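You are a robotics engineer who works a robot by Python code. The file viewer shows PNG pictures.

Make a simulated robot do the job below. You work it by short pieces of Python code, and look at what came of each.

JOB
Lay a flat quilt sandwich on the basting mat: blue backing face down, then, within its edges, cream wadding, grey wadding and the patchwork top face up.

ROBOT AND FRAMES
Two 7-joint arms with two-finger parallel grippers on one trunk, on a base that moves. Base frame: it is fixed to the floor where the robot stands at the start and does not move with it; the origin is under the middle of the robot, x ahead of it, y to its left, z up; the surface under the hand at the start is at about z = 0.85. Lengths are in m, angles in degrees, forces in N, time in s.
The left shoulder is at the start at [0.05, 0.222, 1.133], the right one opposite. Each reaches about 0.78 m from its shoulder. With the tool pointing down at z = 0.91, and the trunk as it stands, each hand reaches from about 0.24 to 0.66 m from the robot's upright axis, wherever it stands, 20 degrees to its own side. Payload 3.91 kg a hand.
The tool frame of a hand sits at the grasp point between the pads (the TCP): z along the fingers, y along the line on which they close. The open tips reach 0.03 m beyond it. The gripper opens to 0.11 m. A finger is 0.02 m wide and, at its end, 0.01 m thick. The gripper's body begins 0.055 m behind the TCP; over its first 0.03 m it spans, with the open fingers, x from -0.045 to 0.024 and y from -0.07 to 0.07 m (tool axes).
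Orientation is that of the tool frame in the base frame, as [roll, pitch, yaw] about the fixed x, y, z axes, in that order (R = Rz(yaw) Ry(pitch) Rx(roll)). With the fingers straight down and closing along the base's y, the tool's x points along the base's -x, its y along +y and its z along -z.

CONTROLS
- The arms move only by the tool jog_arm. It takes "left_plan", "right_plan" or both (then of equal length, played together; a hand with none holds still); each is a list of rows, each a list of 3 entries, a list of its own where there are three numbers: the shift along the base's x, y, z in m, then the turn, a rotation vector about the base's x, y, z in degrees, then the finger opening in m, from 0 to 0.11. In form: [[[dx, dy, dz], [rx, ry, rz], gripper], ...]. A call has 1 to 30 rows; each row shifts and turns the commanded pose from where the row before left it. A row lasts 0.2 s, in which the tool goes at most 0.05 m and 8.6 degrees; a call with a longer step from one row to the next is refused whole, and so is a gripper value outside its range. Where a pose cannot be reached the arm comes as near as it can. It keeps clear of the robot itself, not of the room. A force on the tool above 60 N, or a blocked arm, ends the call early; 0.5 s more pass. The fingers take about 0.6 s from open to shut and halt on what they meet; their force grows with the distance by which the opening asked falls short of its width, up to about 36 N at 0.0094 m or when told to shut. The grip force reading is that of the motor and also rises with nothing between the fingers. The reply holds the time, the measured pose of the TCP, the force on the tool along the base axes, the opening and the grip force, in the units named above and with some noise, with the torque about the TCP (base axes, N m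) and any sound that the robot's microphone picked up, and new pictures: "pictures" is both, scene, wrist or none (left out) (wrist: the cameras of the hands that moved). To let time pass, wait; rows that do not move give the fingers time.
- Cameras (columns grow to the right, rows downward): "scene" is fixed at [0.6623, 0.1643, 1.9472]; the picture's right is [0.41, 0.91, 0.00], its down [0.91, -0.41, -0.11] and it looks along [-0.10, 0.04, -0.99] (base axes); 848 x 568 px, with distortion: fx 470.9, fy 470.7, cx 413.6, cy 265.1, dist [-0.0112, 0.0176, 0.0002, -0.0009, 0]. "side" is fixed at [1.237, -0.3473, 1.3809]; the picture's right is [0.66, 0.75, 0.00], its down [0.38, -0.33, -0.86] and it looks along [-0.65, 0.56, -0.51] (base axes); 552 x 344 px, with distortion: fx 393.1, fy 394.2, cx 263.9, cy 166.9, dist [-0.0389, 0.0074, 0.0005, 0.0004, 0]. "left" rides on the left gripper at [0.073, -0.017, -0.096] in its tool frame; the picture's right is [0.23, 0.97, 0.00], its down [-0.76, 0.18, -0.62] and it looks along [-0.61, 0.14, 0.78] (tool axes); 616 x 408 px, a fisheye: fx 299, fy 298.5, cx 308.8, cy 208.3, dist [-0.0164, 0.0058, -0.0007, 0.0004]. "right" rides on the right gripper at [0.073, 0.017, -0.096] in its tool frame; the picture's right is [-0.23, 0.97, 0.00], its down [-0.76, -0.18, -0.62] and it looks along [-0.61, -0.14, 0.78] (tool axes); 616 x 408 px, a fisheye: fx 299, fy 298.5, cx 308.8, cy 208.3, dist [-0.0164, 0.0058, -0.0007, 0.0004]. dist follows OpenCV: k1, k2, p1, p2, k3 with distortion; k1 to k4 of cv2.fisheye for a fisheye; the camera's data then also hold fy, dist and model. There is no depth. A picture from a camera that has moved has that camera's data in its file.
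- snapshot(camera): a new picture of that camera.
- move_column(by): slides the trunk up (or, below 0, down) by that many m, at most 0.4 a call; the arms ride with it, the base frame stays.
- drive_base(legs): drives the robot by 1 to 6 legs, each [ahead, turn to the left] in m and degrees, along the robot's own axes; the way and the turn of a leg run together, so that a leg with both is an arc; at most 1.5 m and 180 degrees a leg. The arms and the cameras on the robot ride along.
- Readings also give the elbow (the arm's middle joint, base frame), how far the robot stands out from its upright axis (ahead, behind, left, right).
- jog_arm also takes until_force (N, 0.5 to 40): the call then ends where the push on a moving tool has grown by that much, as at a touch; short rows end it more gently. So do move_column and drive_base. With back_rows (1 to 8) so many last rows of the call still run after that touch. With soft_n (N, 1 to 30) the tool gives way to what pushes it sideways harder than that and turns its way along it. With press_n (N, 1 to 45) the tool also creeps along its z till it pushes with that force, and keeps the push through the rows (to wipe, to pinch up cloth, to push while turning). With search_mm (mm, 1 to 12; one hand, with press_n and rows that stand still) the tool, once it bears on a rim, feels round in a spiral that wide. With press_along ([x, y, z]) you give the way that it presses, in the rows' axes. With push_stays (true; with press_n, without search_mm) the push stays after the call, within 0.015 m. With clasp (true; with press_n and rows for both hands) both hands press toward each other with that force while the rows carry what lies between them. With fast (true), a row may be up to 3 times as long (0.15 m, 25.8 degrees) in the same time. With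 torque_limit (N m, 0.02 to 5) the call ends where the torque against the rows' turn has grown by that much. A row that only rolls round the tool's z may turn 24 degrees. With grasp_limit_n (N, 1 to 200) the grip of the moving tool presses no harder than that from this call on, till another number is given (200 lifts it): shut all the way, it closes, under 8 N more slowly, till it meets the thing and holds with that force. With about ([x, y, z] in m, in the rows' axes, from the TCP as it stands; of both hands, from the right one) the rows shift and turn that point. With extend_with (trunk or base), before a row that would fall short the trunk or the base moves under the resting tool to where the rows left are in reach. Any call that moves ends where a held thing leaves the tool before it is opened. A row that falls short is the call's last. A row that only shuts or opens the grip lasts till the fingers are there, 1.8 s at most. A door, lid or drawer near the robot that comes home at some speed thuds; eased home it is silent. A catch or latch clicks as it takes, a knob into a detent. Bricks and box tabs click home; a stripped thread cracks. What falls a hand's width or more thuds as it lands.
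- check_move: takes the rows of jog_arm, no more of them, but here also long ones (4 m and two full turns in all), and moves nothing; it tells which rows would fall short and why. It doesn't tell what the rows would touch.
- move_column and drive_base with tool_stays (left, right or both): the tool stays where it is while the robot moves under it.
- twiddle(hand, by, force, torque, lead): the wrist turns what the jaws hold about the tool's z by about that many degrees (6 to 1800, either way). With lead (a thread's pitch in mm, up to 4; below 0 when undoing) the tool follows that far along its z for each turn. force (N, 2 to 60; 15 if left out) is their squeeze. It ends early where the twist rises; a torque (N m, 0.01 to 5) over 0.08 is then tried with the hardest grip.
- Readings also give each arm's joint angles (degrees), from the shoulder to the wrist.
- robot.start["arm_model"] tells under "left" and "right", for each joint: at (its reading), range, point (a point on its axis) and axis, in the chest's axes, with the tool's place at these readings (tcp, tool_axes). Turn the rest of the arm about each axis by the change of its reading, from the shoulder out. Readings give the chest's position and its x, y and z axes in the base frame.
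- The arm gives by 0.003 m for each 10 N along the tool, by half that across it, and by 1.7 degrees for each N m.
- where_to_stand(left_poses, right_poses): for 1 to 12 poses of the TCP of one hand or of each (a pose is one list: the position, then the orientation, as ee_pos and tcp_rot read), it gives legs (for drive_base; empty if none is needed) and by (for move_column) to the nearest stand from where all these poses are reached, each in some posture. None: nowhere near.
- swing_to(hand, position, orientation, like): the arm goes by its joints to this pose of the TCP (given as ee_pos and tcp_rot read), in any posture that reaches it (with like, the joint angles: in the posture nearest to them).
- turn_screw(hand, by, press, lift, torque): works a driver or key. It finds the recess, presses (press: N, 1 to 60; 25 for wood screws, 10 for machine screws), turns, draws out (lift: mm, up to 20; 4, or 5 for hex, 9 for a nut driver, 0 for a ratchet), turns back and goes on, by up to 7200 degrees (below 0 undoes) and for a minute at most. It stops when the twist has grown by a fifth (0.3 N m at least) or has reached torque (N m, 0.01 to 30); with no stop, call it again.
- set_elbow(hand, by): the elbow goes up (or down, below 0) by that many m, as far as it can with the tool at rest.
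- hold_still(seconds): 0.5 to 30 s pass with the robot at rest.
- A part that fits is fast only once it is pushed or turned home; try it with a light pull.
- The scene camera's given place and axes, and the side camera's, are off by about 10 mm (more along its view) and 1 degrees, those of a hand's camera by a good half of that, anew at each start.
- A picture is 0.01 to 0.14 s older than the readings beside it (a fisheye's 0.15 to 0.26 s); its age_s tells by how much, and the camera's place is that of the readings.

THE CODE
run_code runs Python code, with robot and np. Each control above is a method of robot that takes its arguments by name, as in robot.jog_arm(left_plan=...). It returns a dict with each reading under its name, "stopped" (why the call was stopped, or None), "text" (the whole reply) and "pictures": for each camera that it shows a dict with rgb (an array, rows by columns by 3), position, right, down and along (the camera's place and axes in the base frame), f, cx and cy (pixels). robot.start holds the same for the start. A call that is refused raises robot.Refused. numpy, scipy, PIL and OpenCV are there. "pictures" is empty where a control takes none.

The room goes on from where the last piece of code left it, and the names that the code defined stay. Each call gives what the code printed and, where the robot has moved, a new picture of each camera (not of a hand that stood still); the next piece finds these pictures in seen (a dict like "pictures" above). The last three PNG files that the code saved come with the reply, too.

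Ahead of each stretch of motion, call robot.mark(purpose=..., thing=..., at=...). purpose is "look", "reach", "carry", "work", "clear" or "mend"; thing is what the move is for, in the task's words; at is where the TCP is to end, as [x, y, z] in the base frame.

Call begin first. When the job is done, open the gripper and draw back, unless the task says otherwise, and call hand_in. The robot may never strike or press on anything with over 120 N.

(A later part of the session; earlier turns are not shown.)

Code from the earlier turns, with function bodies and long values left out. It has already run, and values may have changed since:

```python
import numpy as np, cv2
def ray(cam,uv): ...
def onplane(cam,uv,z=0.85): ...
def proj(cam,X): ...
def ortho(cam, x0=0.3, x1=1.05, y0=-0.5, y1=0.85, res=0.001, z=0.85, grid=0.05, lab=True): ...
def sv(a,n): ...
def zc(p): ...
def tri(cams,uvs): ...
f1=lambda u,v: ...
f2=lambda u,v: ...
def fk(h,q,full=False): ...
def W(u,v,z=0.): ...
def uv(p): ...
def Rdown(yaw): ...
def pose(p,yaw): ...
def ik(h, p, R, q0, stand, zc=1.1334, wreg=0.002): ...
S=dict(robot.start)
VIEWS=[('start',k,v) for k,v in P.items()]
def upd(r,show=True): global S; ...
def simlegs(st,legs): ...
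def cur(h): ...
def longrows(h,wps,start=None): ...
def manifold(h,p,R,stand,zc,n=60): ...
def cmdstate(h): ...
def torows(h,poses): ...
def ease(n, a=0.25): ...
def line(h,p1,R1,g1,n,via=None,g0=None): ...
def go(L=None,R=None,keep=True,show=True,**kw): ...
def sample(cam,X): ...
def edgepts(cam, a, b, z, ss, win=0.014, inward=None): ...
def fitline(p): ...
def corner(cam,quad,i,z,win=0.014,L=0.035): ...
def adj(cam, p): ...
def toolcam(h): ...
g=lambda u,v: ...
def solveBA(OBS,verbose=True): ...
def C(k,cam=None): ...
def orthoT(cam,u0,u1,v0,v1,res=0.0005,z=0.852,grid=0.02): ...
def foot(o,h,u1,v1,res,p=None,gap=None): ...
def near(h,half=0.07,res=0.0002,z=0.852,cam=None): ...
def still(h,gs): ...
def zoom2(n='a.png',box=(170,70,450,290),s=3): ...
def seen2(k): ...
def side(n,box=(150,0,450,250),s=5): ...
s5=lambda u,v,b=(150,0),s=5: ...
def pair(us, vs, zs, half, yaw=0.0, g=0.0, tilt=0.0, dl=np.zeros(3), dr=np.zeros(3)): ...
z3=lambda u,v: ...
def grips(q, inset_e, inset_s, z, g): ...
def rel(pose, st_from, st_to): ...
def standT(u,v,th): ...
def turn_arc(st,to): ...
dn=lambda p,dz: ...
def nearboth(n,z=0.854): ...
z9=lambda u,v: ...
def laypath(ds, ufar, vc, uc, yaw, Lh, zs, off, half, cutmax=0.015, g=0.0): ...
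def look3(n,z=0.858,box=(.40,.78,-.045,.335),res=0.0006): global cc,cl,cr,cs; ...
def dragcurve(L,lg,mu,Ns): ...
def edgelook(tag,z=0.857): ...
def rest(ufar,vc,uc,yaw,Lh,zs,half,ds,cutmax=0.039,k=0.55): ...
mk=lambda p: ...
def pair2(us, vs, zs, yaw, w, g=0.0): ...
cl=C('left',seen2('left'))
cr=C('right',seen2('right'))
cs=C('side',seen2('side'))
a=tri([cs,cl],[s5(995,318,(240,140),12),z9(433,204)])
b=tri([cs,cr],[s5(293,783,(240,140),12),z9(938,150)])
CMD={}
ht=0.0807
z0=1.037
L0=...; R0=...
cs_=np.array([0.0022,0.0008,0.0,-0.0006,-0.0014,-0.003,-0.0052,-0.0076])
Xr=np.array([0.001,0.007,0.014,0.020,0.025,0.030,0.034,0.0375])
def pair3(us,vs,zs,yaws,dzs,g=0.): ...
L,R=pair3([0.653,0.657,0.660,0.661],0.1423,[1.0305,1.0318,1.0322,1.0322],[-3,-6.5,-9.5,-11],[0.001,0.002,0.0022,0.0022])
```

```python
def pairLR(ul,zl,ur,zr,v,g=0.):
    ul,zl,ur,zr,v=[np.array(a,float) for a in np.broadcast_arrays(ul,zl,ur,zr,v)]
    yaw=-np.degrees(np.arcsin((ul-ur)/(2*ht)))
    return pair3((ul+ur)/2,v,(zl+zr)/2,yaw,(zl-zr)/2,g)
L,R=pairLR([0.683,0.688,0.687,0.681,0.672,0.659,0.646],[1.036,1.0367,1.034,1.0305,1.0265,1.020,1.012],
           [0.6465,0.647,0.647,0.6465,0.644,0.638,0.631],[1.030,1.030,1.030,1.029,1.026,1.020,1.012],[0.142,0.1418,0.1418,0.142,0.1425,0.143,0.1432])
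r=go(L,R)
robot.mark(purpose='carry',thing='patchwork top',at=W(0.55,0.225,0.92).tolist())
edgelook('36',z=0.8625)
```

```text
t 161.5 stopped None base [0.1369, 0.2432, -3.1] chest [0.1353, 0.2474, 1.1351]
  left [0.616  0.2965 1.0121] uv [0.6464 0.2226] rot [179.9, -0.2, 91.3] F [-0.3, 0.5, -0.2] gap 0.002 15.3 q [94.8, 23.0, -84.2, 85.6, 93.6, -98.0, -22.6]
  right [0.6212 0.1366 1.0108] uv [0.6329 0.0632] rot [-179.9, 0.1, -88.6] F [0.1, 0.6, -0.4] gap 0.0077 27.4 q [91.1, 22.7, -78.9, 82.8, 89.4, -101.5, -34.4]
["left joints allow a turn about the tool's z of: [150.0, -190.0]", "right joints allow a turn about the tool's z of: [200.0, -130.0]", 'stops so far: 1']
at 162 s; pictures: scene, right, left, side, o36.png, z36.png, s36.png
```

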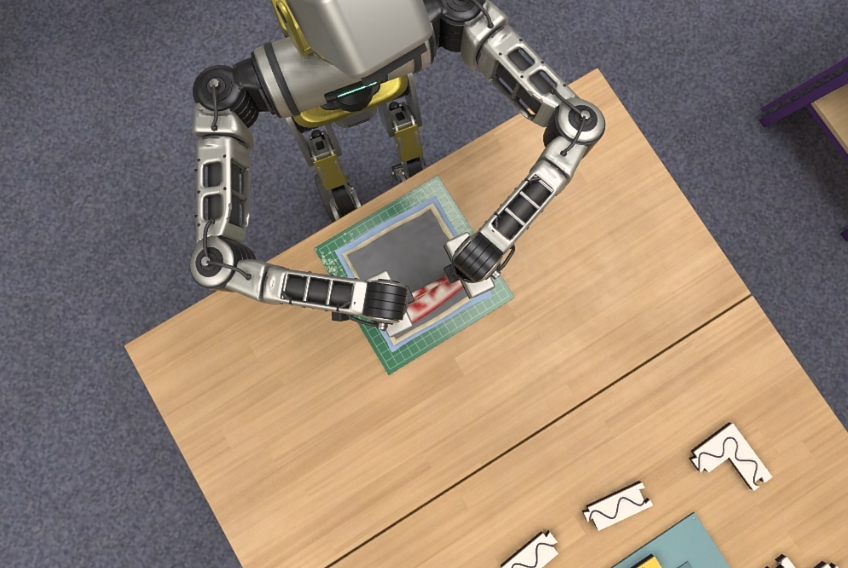

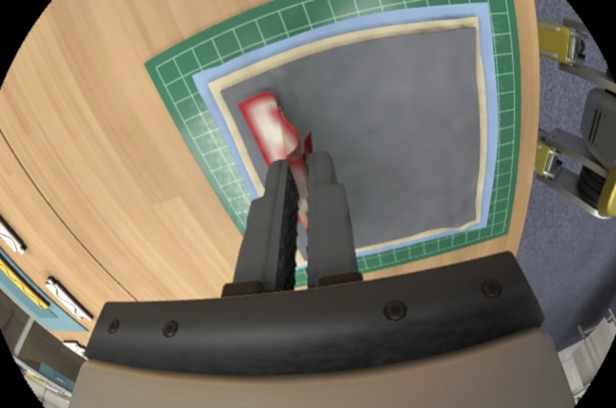

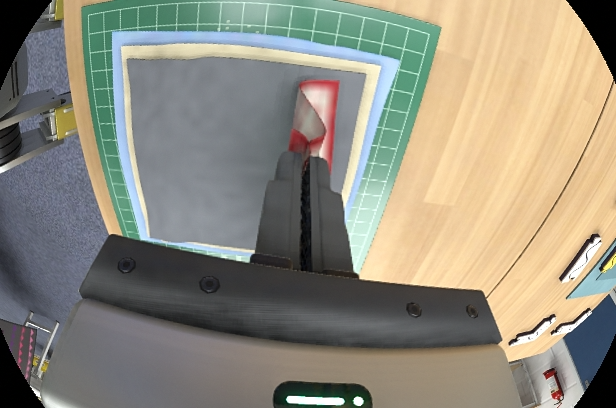

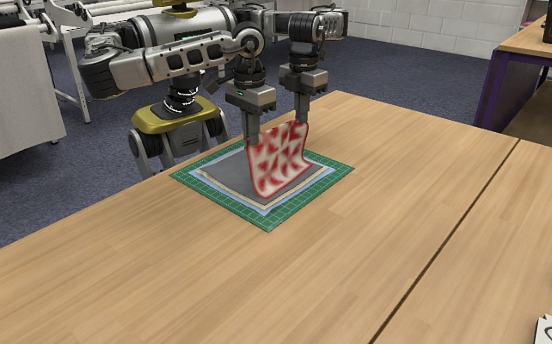

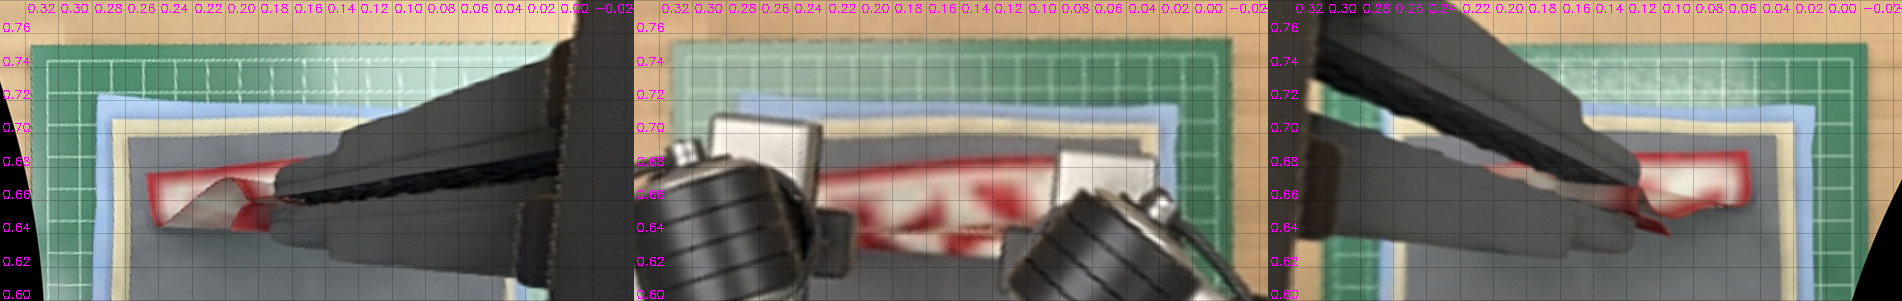

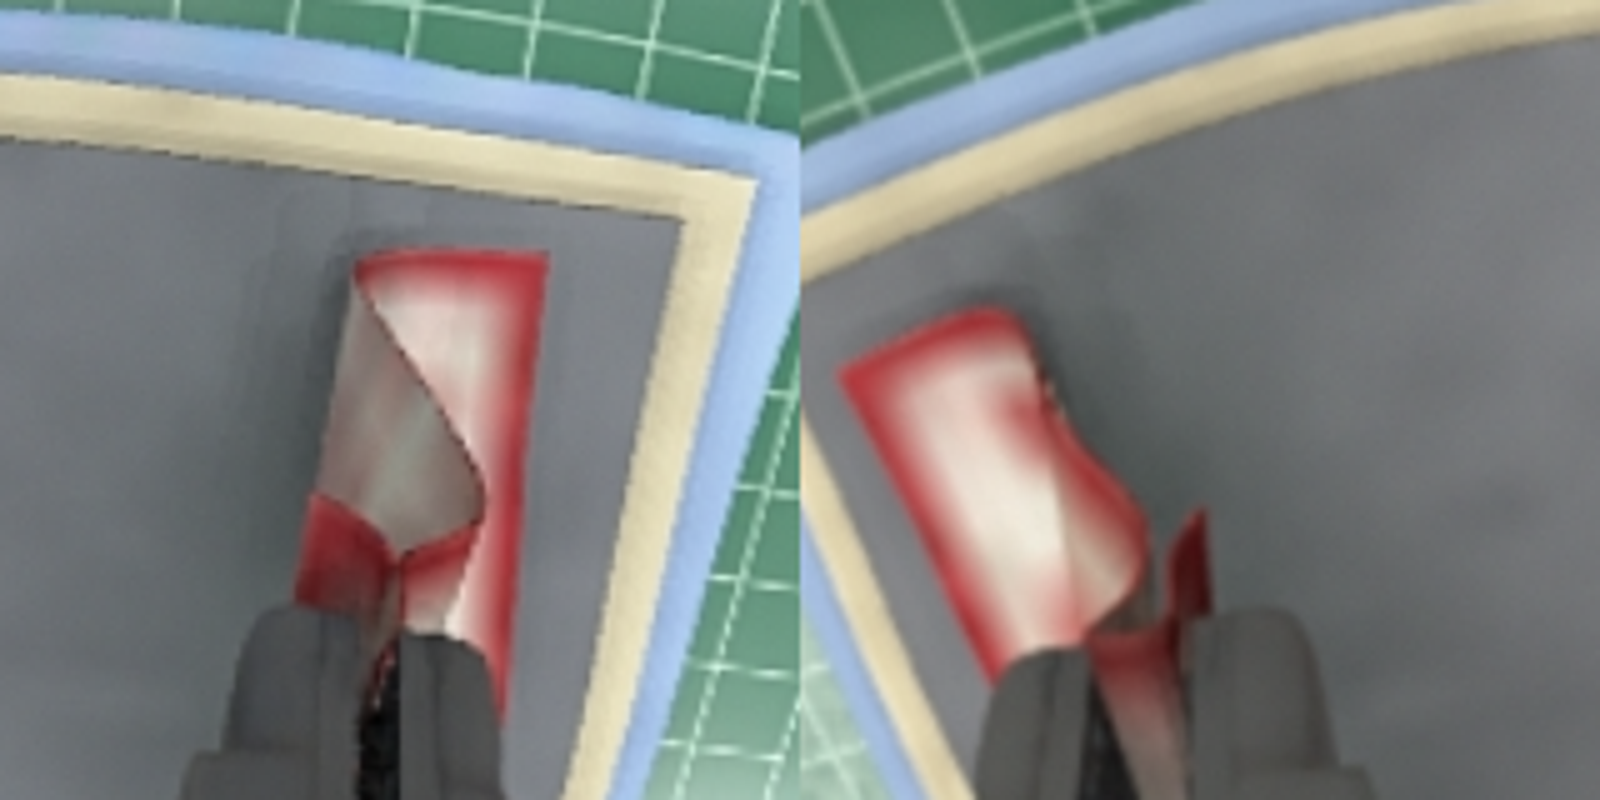

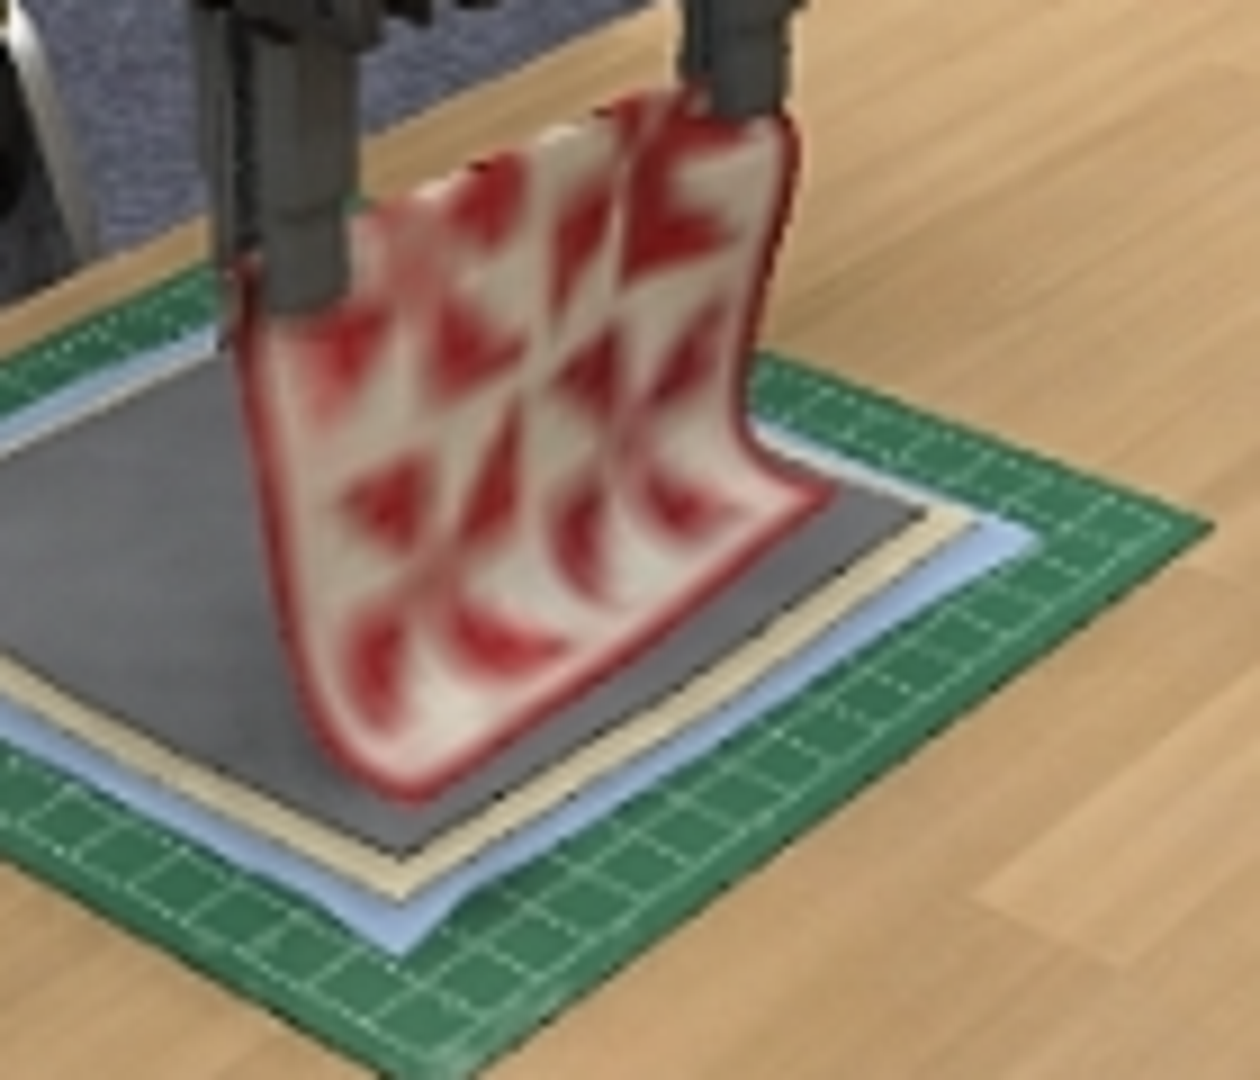

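```python
ds=np.array([0.04,0.056,0.074,0.092,0.106,0.115,0.118]);zz=0.8617+0.1453-ds+0.03
L,R=pairLR([0.624,0.605,0.586,0.569,0.5565,0.5495,0.547],zz,[0.607,0.588,0.573,0.561,0.553,0.5485,0.547],zz,0.1435)
r=go(L,R)
look3('o37.png',z=0.863);side('s37.png',(160,100,360,240),7);zoom2('z37.png',(150,40,470,290),3)
```

```text
t 163.5 stopped None base [0.1369, 0.2432, -3.1] chest [0.1353, 0.2475, 1.1356]
  left [0.5177 0.2854 0.9166] uv [0.5475 0.2231] rot [179.9, -0.1, 96.7] F [-0.1, -0.2, 0.1] gap 0.002 14.8 q [85.5, 27.3, -90.2, 109.8, 85.5, -89.4, 2.3]
  right [0.5365 0.1274 0.9194] uv [0.5477 0.0639] rot [180.0, 0.1, -83.3] F [-0.2, -0.2, 0.1] gap 0.0077 27.8 q [80.9, 33.3, -84.2, 107.1, 83.0, -92.9, -26.5]
["left joints allow a turn about the tool's z of: [170.0, -170.0]", "right joints allow a turn about the tool's z of: [200.0, -140.0]", 'stops so far: 1']
at 163 s; pictures: scene, right, left, side, o37.png, s37.png, z37.png
```

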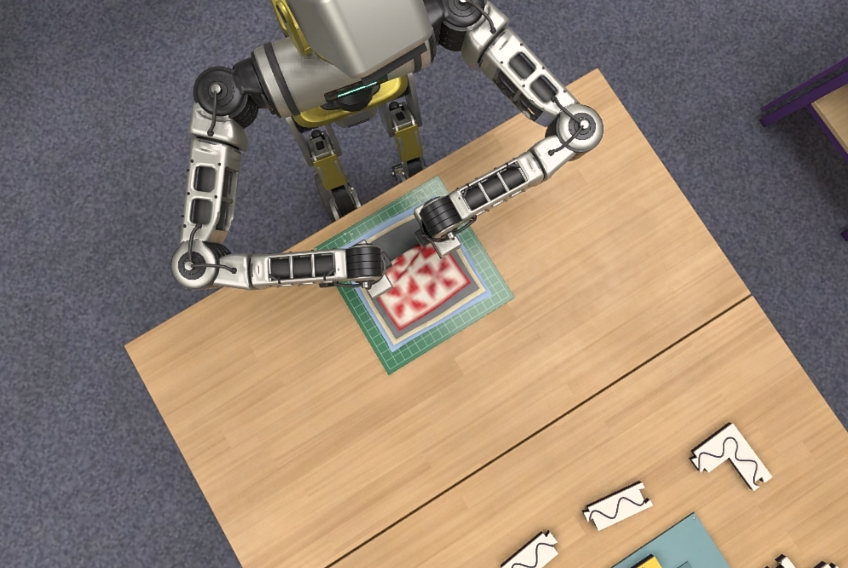

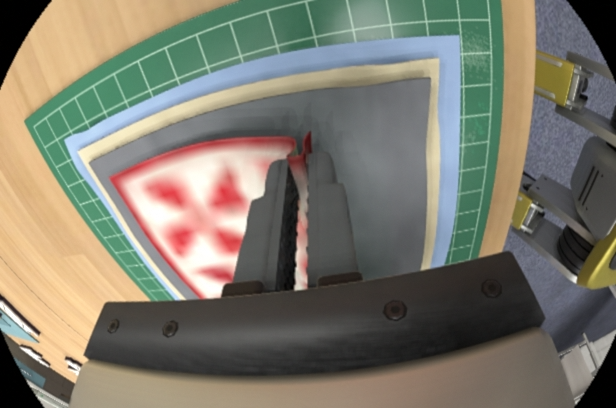

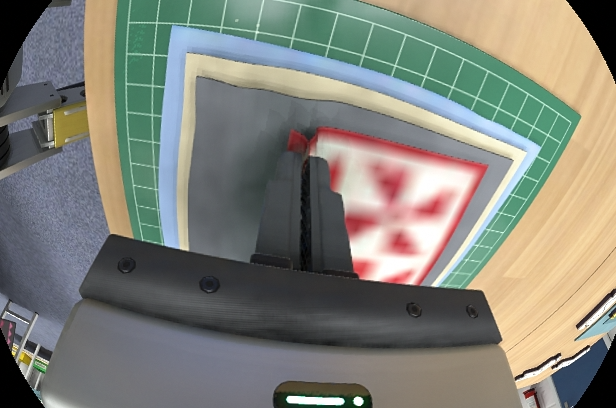

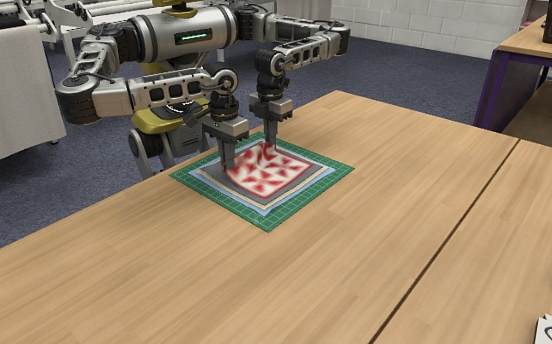

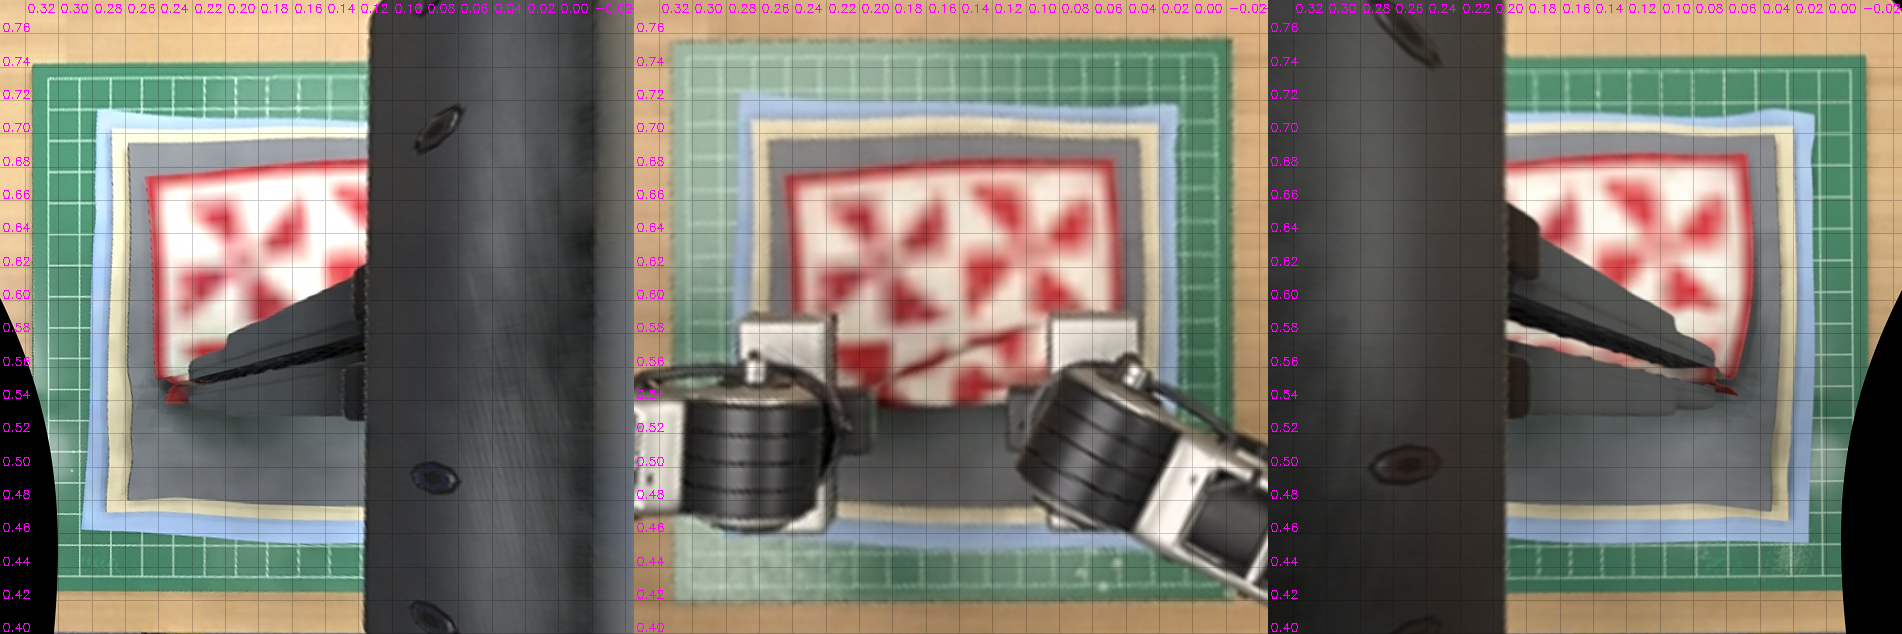

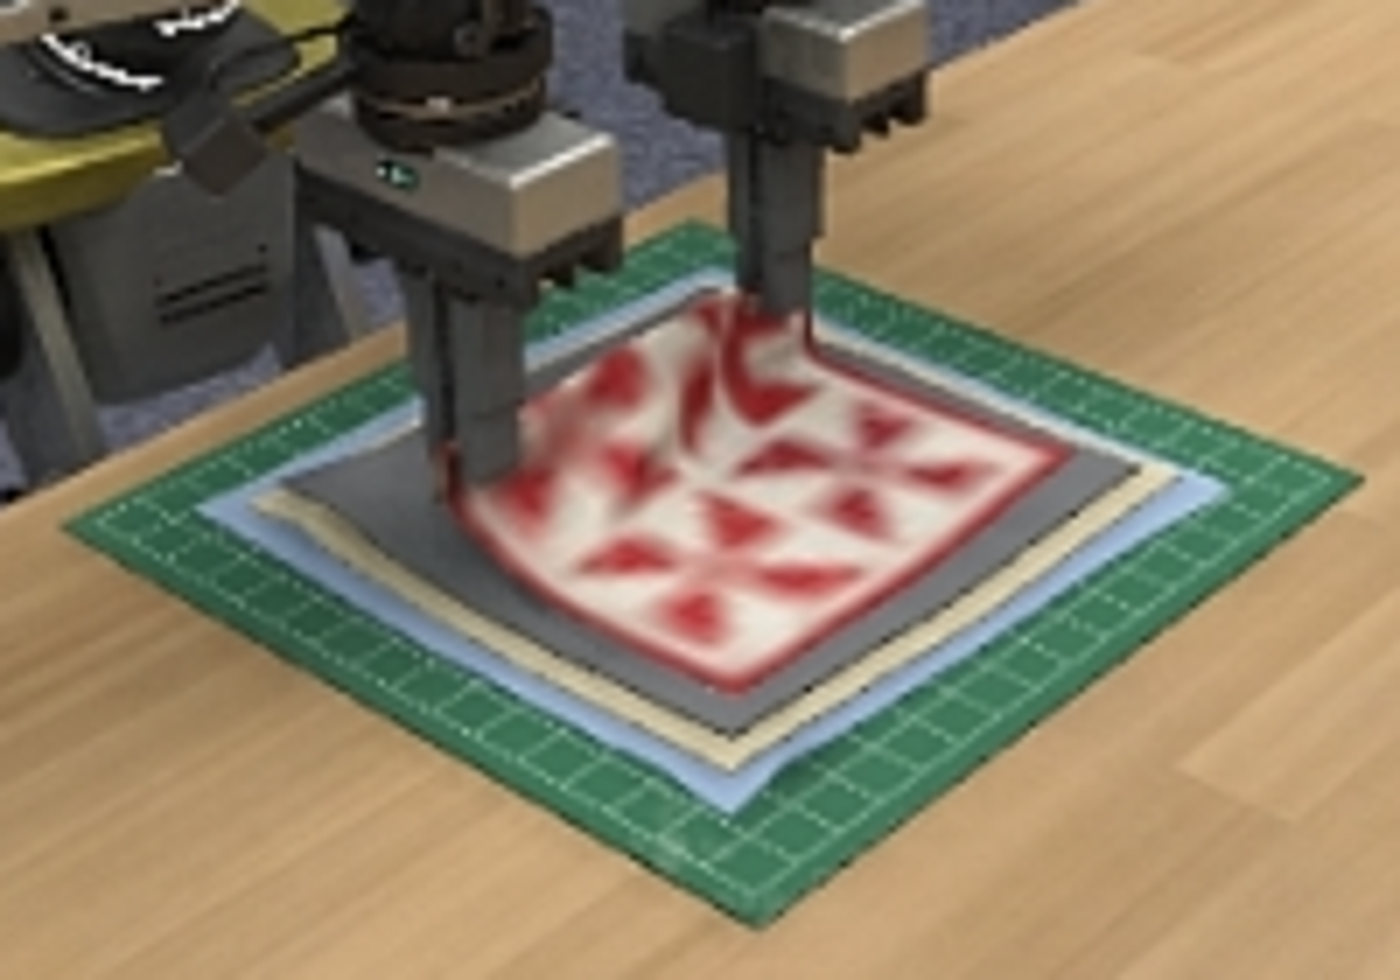

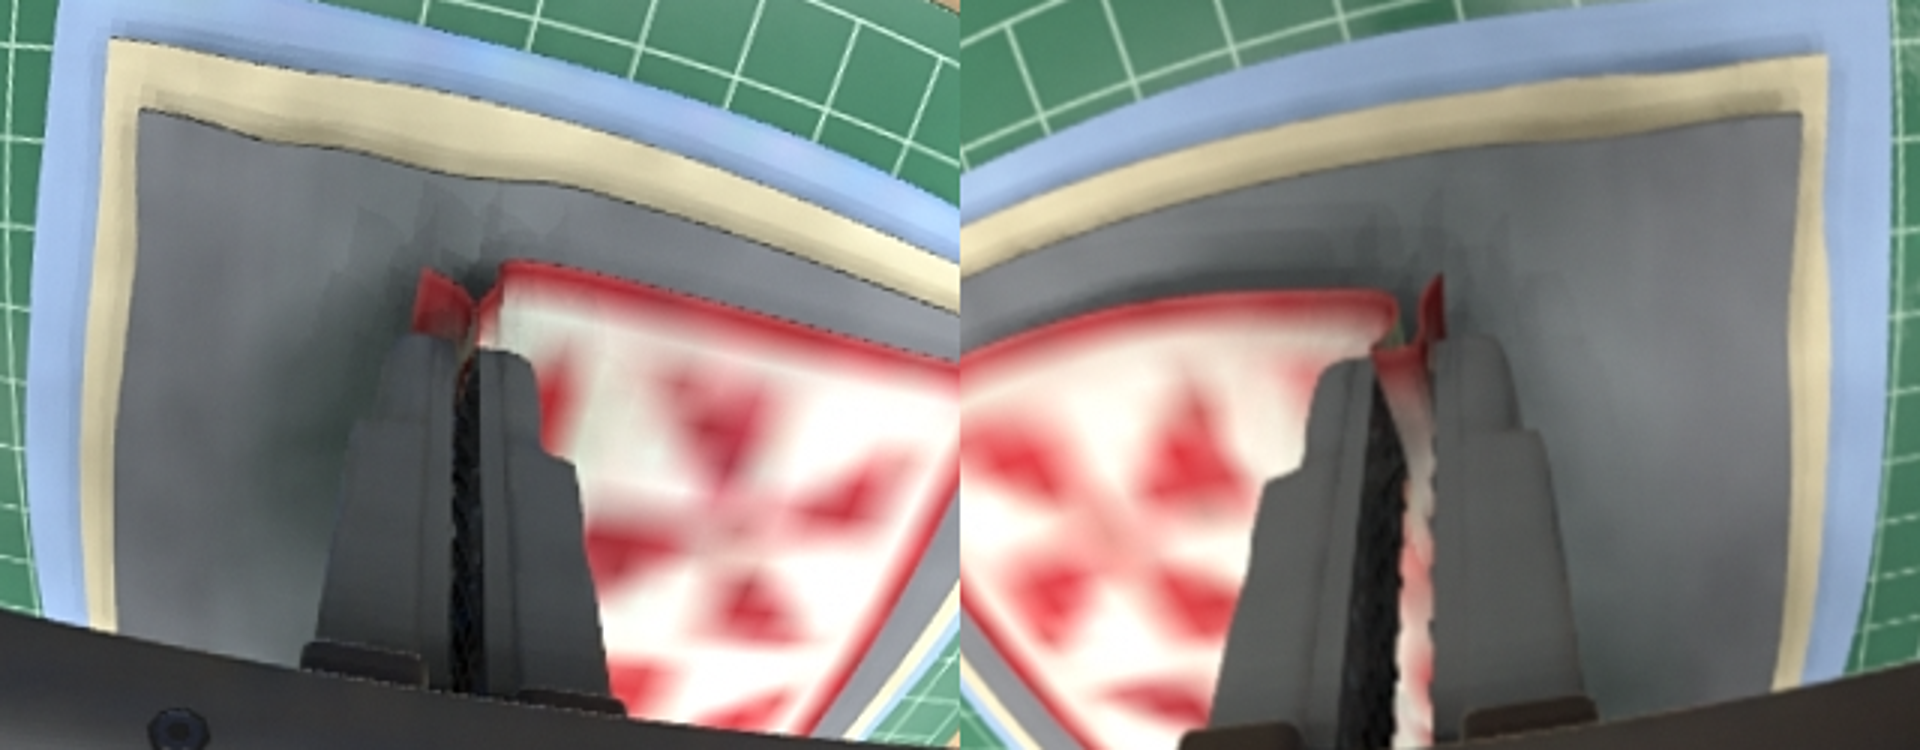

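```python
print({k:v for k,v in S.items() if k not in('pictures','text')})
print(CMD, ht)
look3('o60.png',z=0.863); side('s60.png',(160,100,360,240),7); zoom2('z60.png',(150,40,470,290),3)
```

```text
{'stopped': None, 'clock': 163.5, 'left_ee_pos': [0.5177, 0.2854, 0.9166], 'left_tcp_rot': [179.9, -0.1, 96.7], 'left_contact_force': [-0.1, -0.2, 0.1], 'left_moment': [0.0, 0.0, -0.03], 'left_finger_gap': 0.002, 'left_finger_force': 14.8, 'left_joint angles': [85.5, 27.3, -90.2, 109.8, 85.5, -89.4, 2.3], 'left_elbow': [0.4752, 0.5725, 1.115], 'right_ee_pos': [0.5365, 0.1274, 0.9194], 'right_tcp_rot': [180.0, 0.1, -83.3], 'right_contact_force': [-0.2, -0.2, 0.1], 'right_moment': [-0.01, 0.0, -0.02], 'right_finger_gap': 0.0077, 'right_finger_force': 27.8, 'right_joint angles': [80.9, 33.3, -84.2, 107.1, 83.0, -92.9, -26.5], 'right_elbow': [0.4223, -0.1393, 1.097], 'trunk travel left (down, up)': [-0.376, 0.106], 'robot x, y, heading': [0.1369, 0.2432, -3.1], 'stands out': [0.468, 0.293, 0.395, 0.428], 'chest position': [0.1353, 0.2475, 1.1356], 'chest axes': [[0.9986, -0.0533, 0.0], [0.0533, 0.9986, 0.0], [0.0, 0.0, 1.0]], 'arm_model': {'left': {'at': [-17.67, 121.18, 29.64, 111.11, 120.69, -87.24, 33.27], 'range': [[-66.0, 170.0], [-23.0, 147.0], [-147.0, 147.0], [2.0, 144.0], [-164.0, 164.0], [-115.0, 115.0], [-172.0, 172.0]], 'point': [[0.05, 0.1578, 0.0], [0.05, 0.2222, 0.0], [0.064, 0.2986, 0.044], [0.1159, 0.4717, 0.1496], [0.2028, 0.4354, 0.1554], [0.3664, 0.3283, 0.146], [0.3665, 0.3283, 0.091]], 'axis': [[0.0, -1.0, 0.0], [0.9528, 0.0, -0.3036], [-0.1572, -0.8555, -0.4934], [0.2454, 0.4501, -0.8586], [-0.8358, 0.547, 0.0479], [-0.5476, -0.8367, -0.0006], [-0.0005, -0.0003, 1.0]], 'slides': [False, False, False, False, False, False, False], 'tcp': [0.3665, 0.3284, -0.044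], 'tool_axes': [[-1.0, -0.0012, -0.0005], [-0.0012, 1.0, 0.0003], [0.0005, 0.0003, -1.0]]}, 'right': {'at': [78.3, 9.37, -63.12, 84.59, 74.99, -113.11, 69.38], 'range': [[-66.0, 170.0], [-23.0, 147.0], [-147.0, 147.0], [2.0, 144.0], [-164.0, 164.0], [-115.0, 115.0], [-172.0, 172.0]], 'point': [[0.05, -0.1578, 0.0], [0.05, -0.2222, 0.0], [0.1363, -0.2368, -0.0179], [0.3422, -0.2531, -0.0513], [0.3909, -0.1787, -0.0199], [0.4543, -0.0101, 0.057], [0.4543, -0.0101, 0.002]], 'axis': [[0.0, -1.0, 0.0], [-0.2029, 0.0, -0.9792], [0.9661, -0.1628, -0.2002], [0.1089, -0.4461, 0.8884], [0.324, 0.8608, 0.3925], [0.9359, -0.3522, -0.0001], [0.0, 0.0001, -1.0]], 'slides': [False, False, False, False, False, False, False], 'tcp': [0.4543, -0.0101, -0.133], 'tool_axes': [[-1.0, 0.0001, 0.0], [0.0001, 1.0, 0.0001], [0.0, 0.0001, -1.0]]}}, "left joints allow a turn about the tool's z of": [170.0, -170.0], "right joints allow a turn about the tool's z of": [200.0, -140.0], 'left_mean force': [-0.45, -0.64, -0.06], 'right_mean force': [0.19, 0.34, -0.11], 'stops so far': 1, 'stopped in leg 2': "the robot was blocked (the scanner: something stands in the base's way); the commanded pose is now the measured one"}
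{'left': (array([0.5171, 0.2865, 0.919 ]), Rotation.from_matrix(array([[-0.1167,  0.9932,  0.    ],
                            [ 0.9932,  0.1167,  0.    ],
                            [ 0.    ,  0.    , -1.    ]])), np.float64(0.0)), 'right': (array([0.5359, 0.1262, 0.919 ]), Rotation.from_matrix(array([[ 0.1167, -0.9932, -0.    ],
                            [-0.9932, -0.1167, -0.    ],
                            [ 0.    ,  0.    , -1.    ]])), np.float64(0.0))} 0.0807
at 163 s; pictures: o60.png, s60.png, z60.png
```

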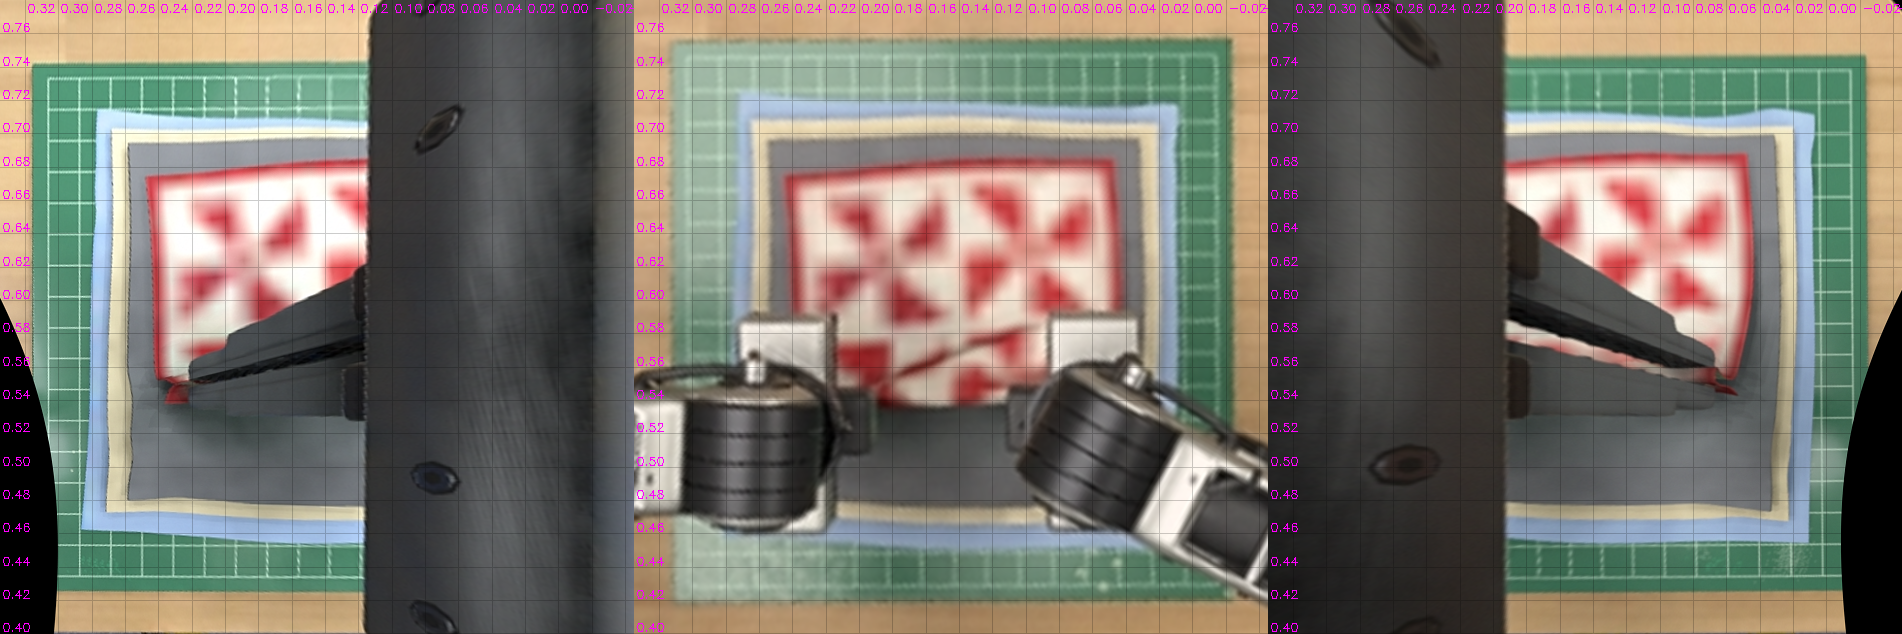

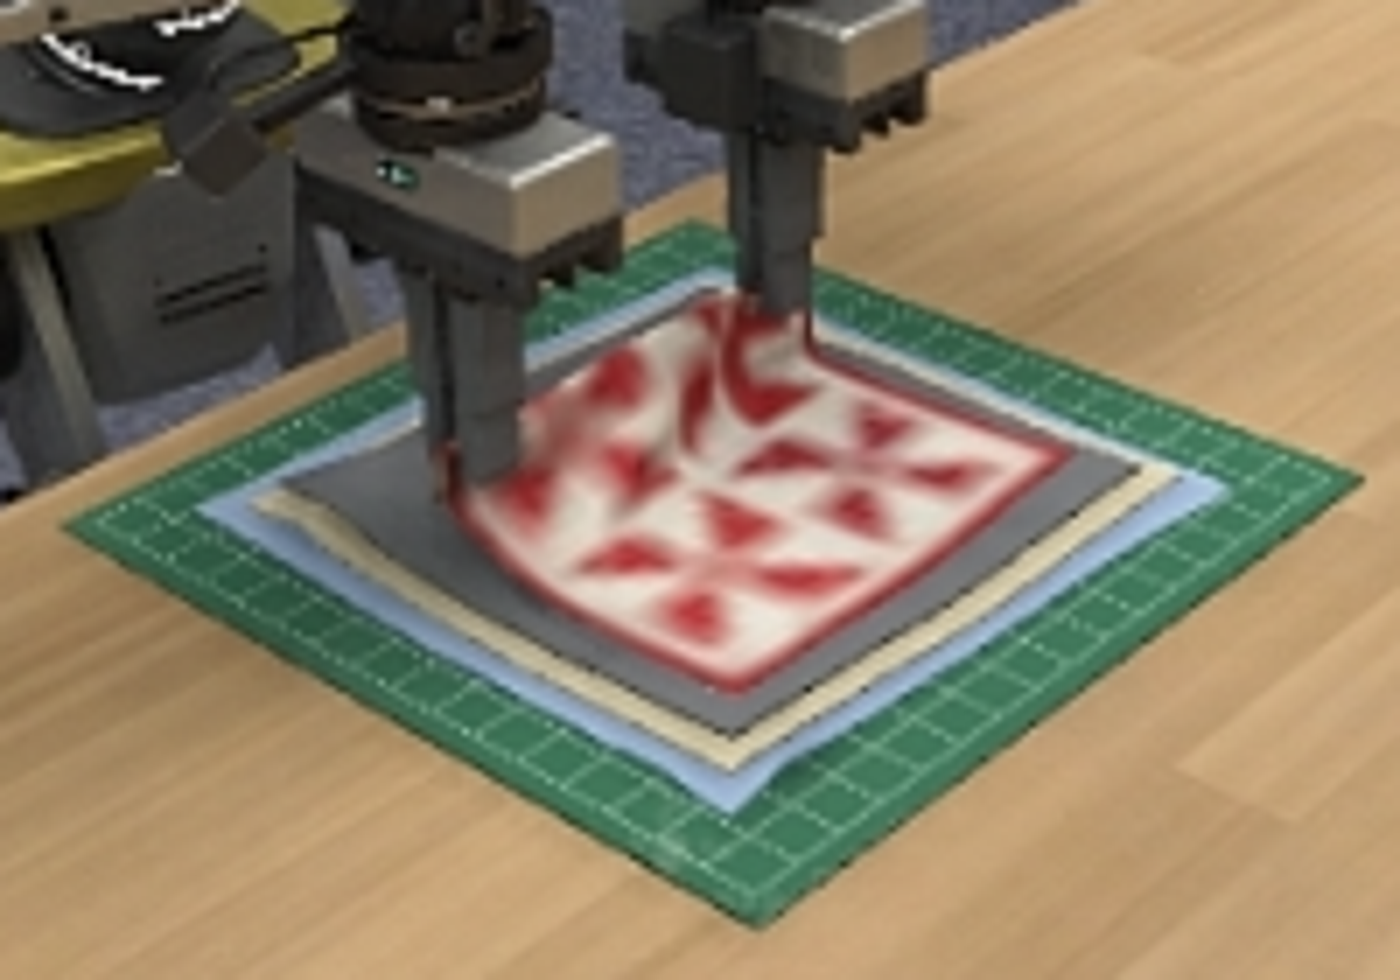

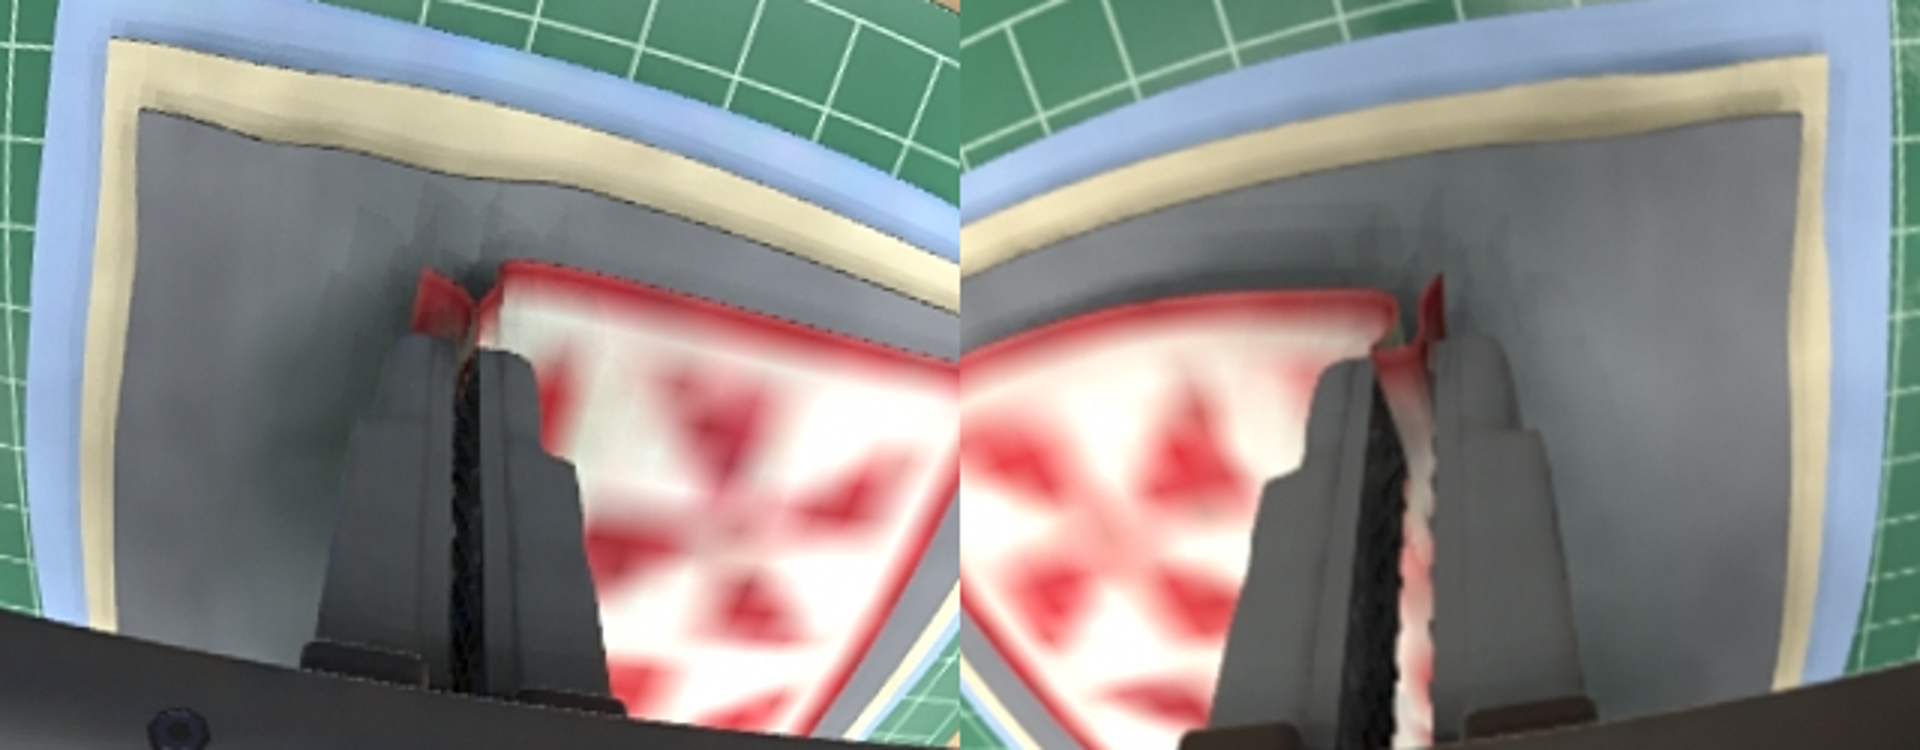

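```python
robot.mark(purpose='carry',thing='patchwork top',at=list(W(0.535,0.2242,0.919)))
def LR(ul,ur,z,g,vl=0.1435+ht,vr=0.1435-ht):
    ul,ur,z,g=np.broadcast_arrays(ul,ur,z,g)
    return [(W(a,vl,c),Rdown(96.7),d) for a,c,d in zip(ul,z,g)],[(W(a,vr,c),Rdown(-83.3),d) for a,c,d in zip(ur,z,g)]
L,R=LR([0.543,0.538,0.535],[0.547,0.547,0.547],0.919,0.0)
print(torows('left',L),torows('right',R))
go(L,R)
look3('o61.png',z=0.863); side('s61.png',(160,100,360,240),7); zoom2('z61.png',(150,40,470,290),3)
```

```text
[[[-0.003972682598153865, -0.0004666829483973567, -1.1102230246251565e-16], [0.0, 0.0, 0.0], 0.0], [[-0.004965853247692387, -0.0005833536854966681, 0.0], [0.0, 0.0, 0.0], 0.0], [[-0.002979511948615454, -0.00035001221129798976, 0.0], [0.0, 0.0, 0.0], 0.0]] [[[0.0, -2.7755575615628914e-17, -1.1102230246251565e-16], [0.0, 0.0, 0.0], 0.0], [[0.0, 0.0, 0.0], [0.0, 0.0, 0.0], 0.0], [[0.0, 0.0, 0.0], [0.0, 0.0, 0.0], 0.0]]
t 164.4 stopped None base [0.1369, 0.2432, -3.1] chest [0.1353, 0.2475, 1.1355]
  left [0.5047 0.2845 0.919 ] uv [0.5344 0.2237] rot [179.8, -0.1, 96.7] F [0.2, -1.0, -0.4] gap 0.002 15.2 q [85.4, 27.3, -90.1, 112.5, 85.2, -89.6, 4.8]
  right [0.5365 0.1275 0.9193] uv [0.5477 0.064 ] rot [179.8, 0.0, -83.4] F [-0.8, 0.4, -0.5] gap 0.0077 28.0 q [80.9, 33.3, -84.2, 107.1, 83.0, -92.9, -26.5]
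["left joints allow a turn about the tool's z of: [170.0, -170.0]", "right joints allow a turn about the tool's z of: [200.0, -140.0]", 'stops so far: 1']
at 164 s; pictures: scene, left, side, o61.png, s61.png, z61.png
```

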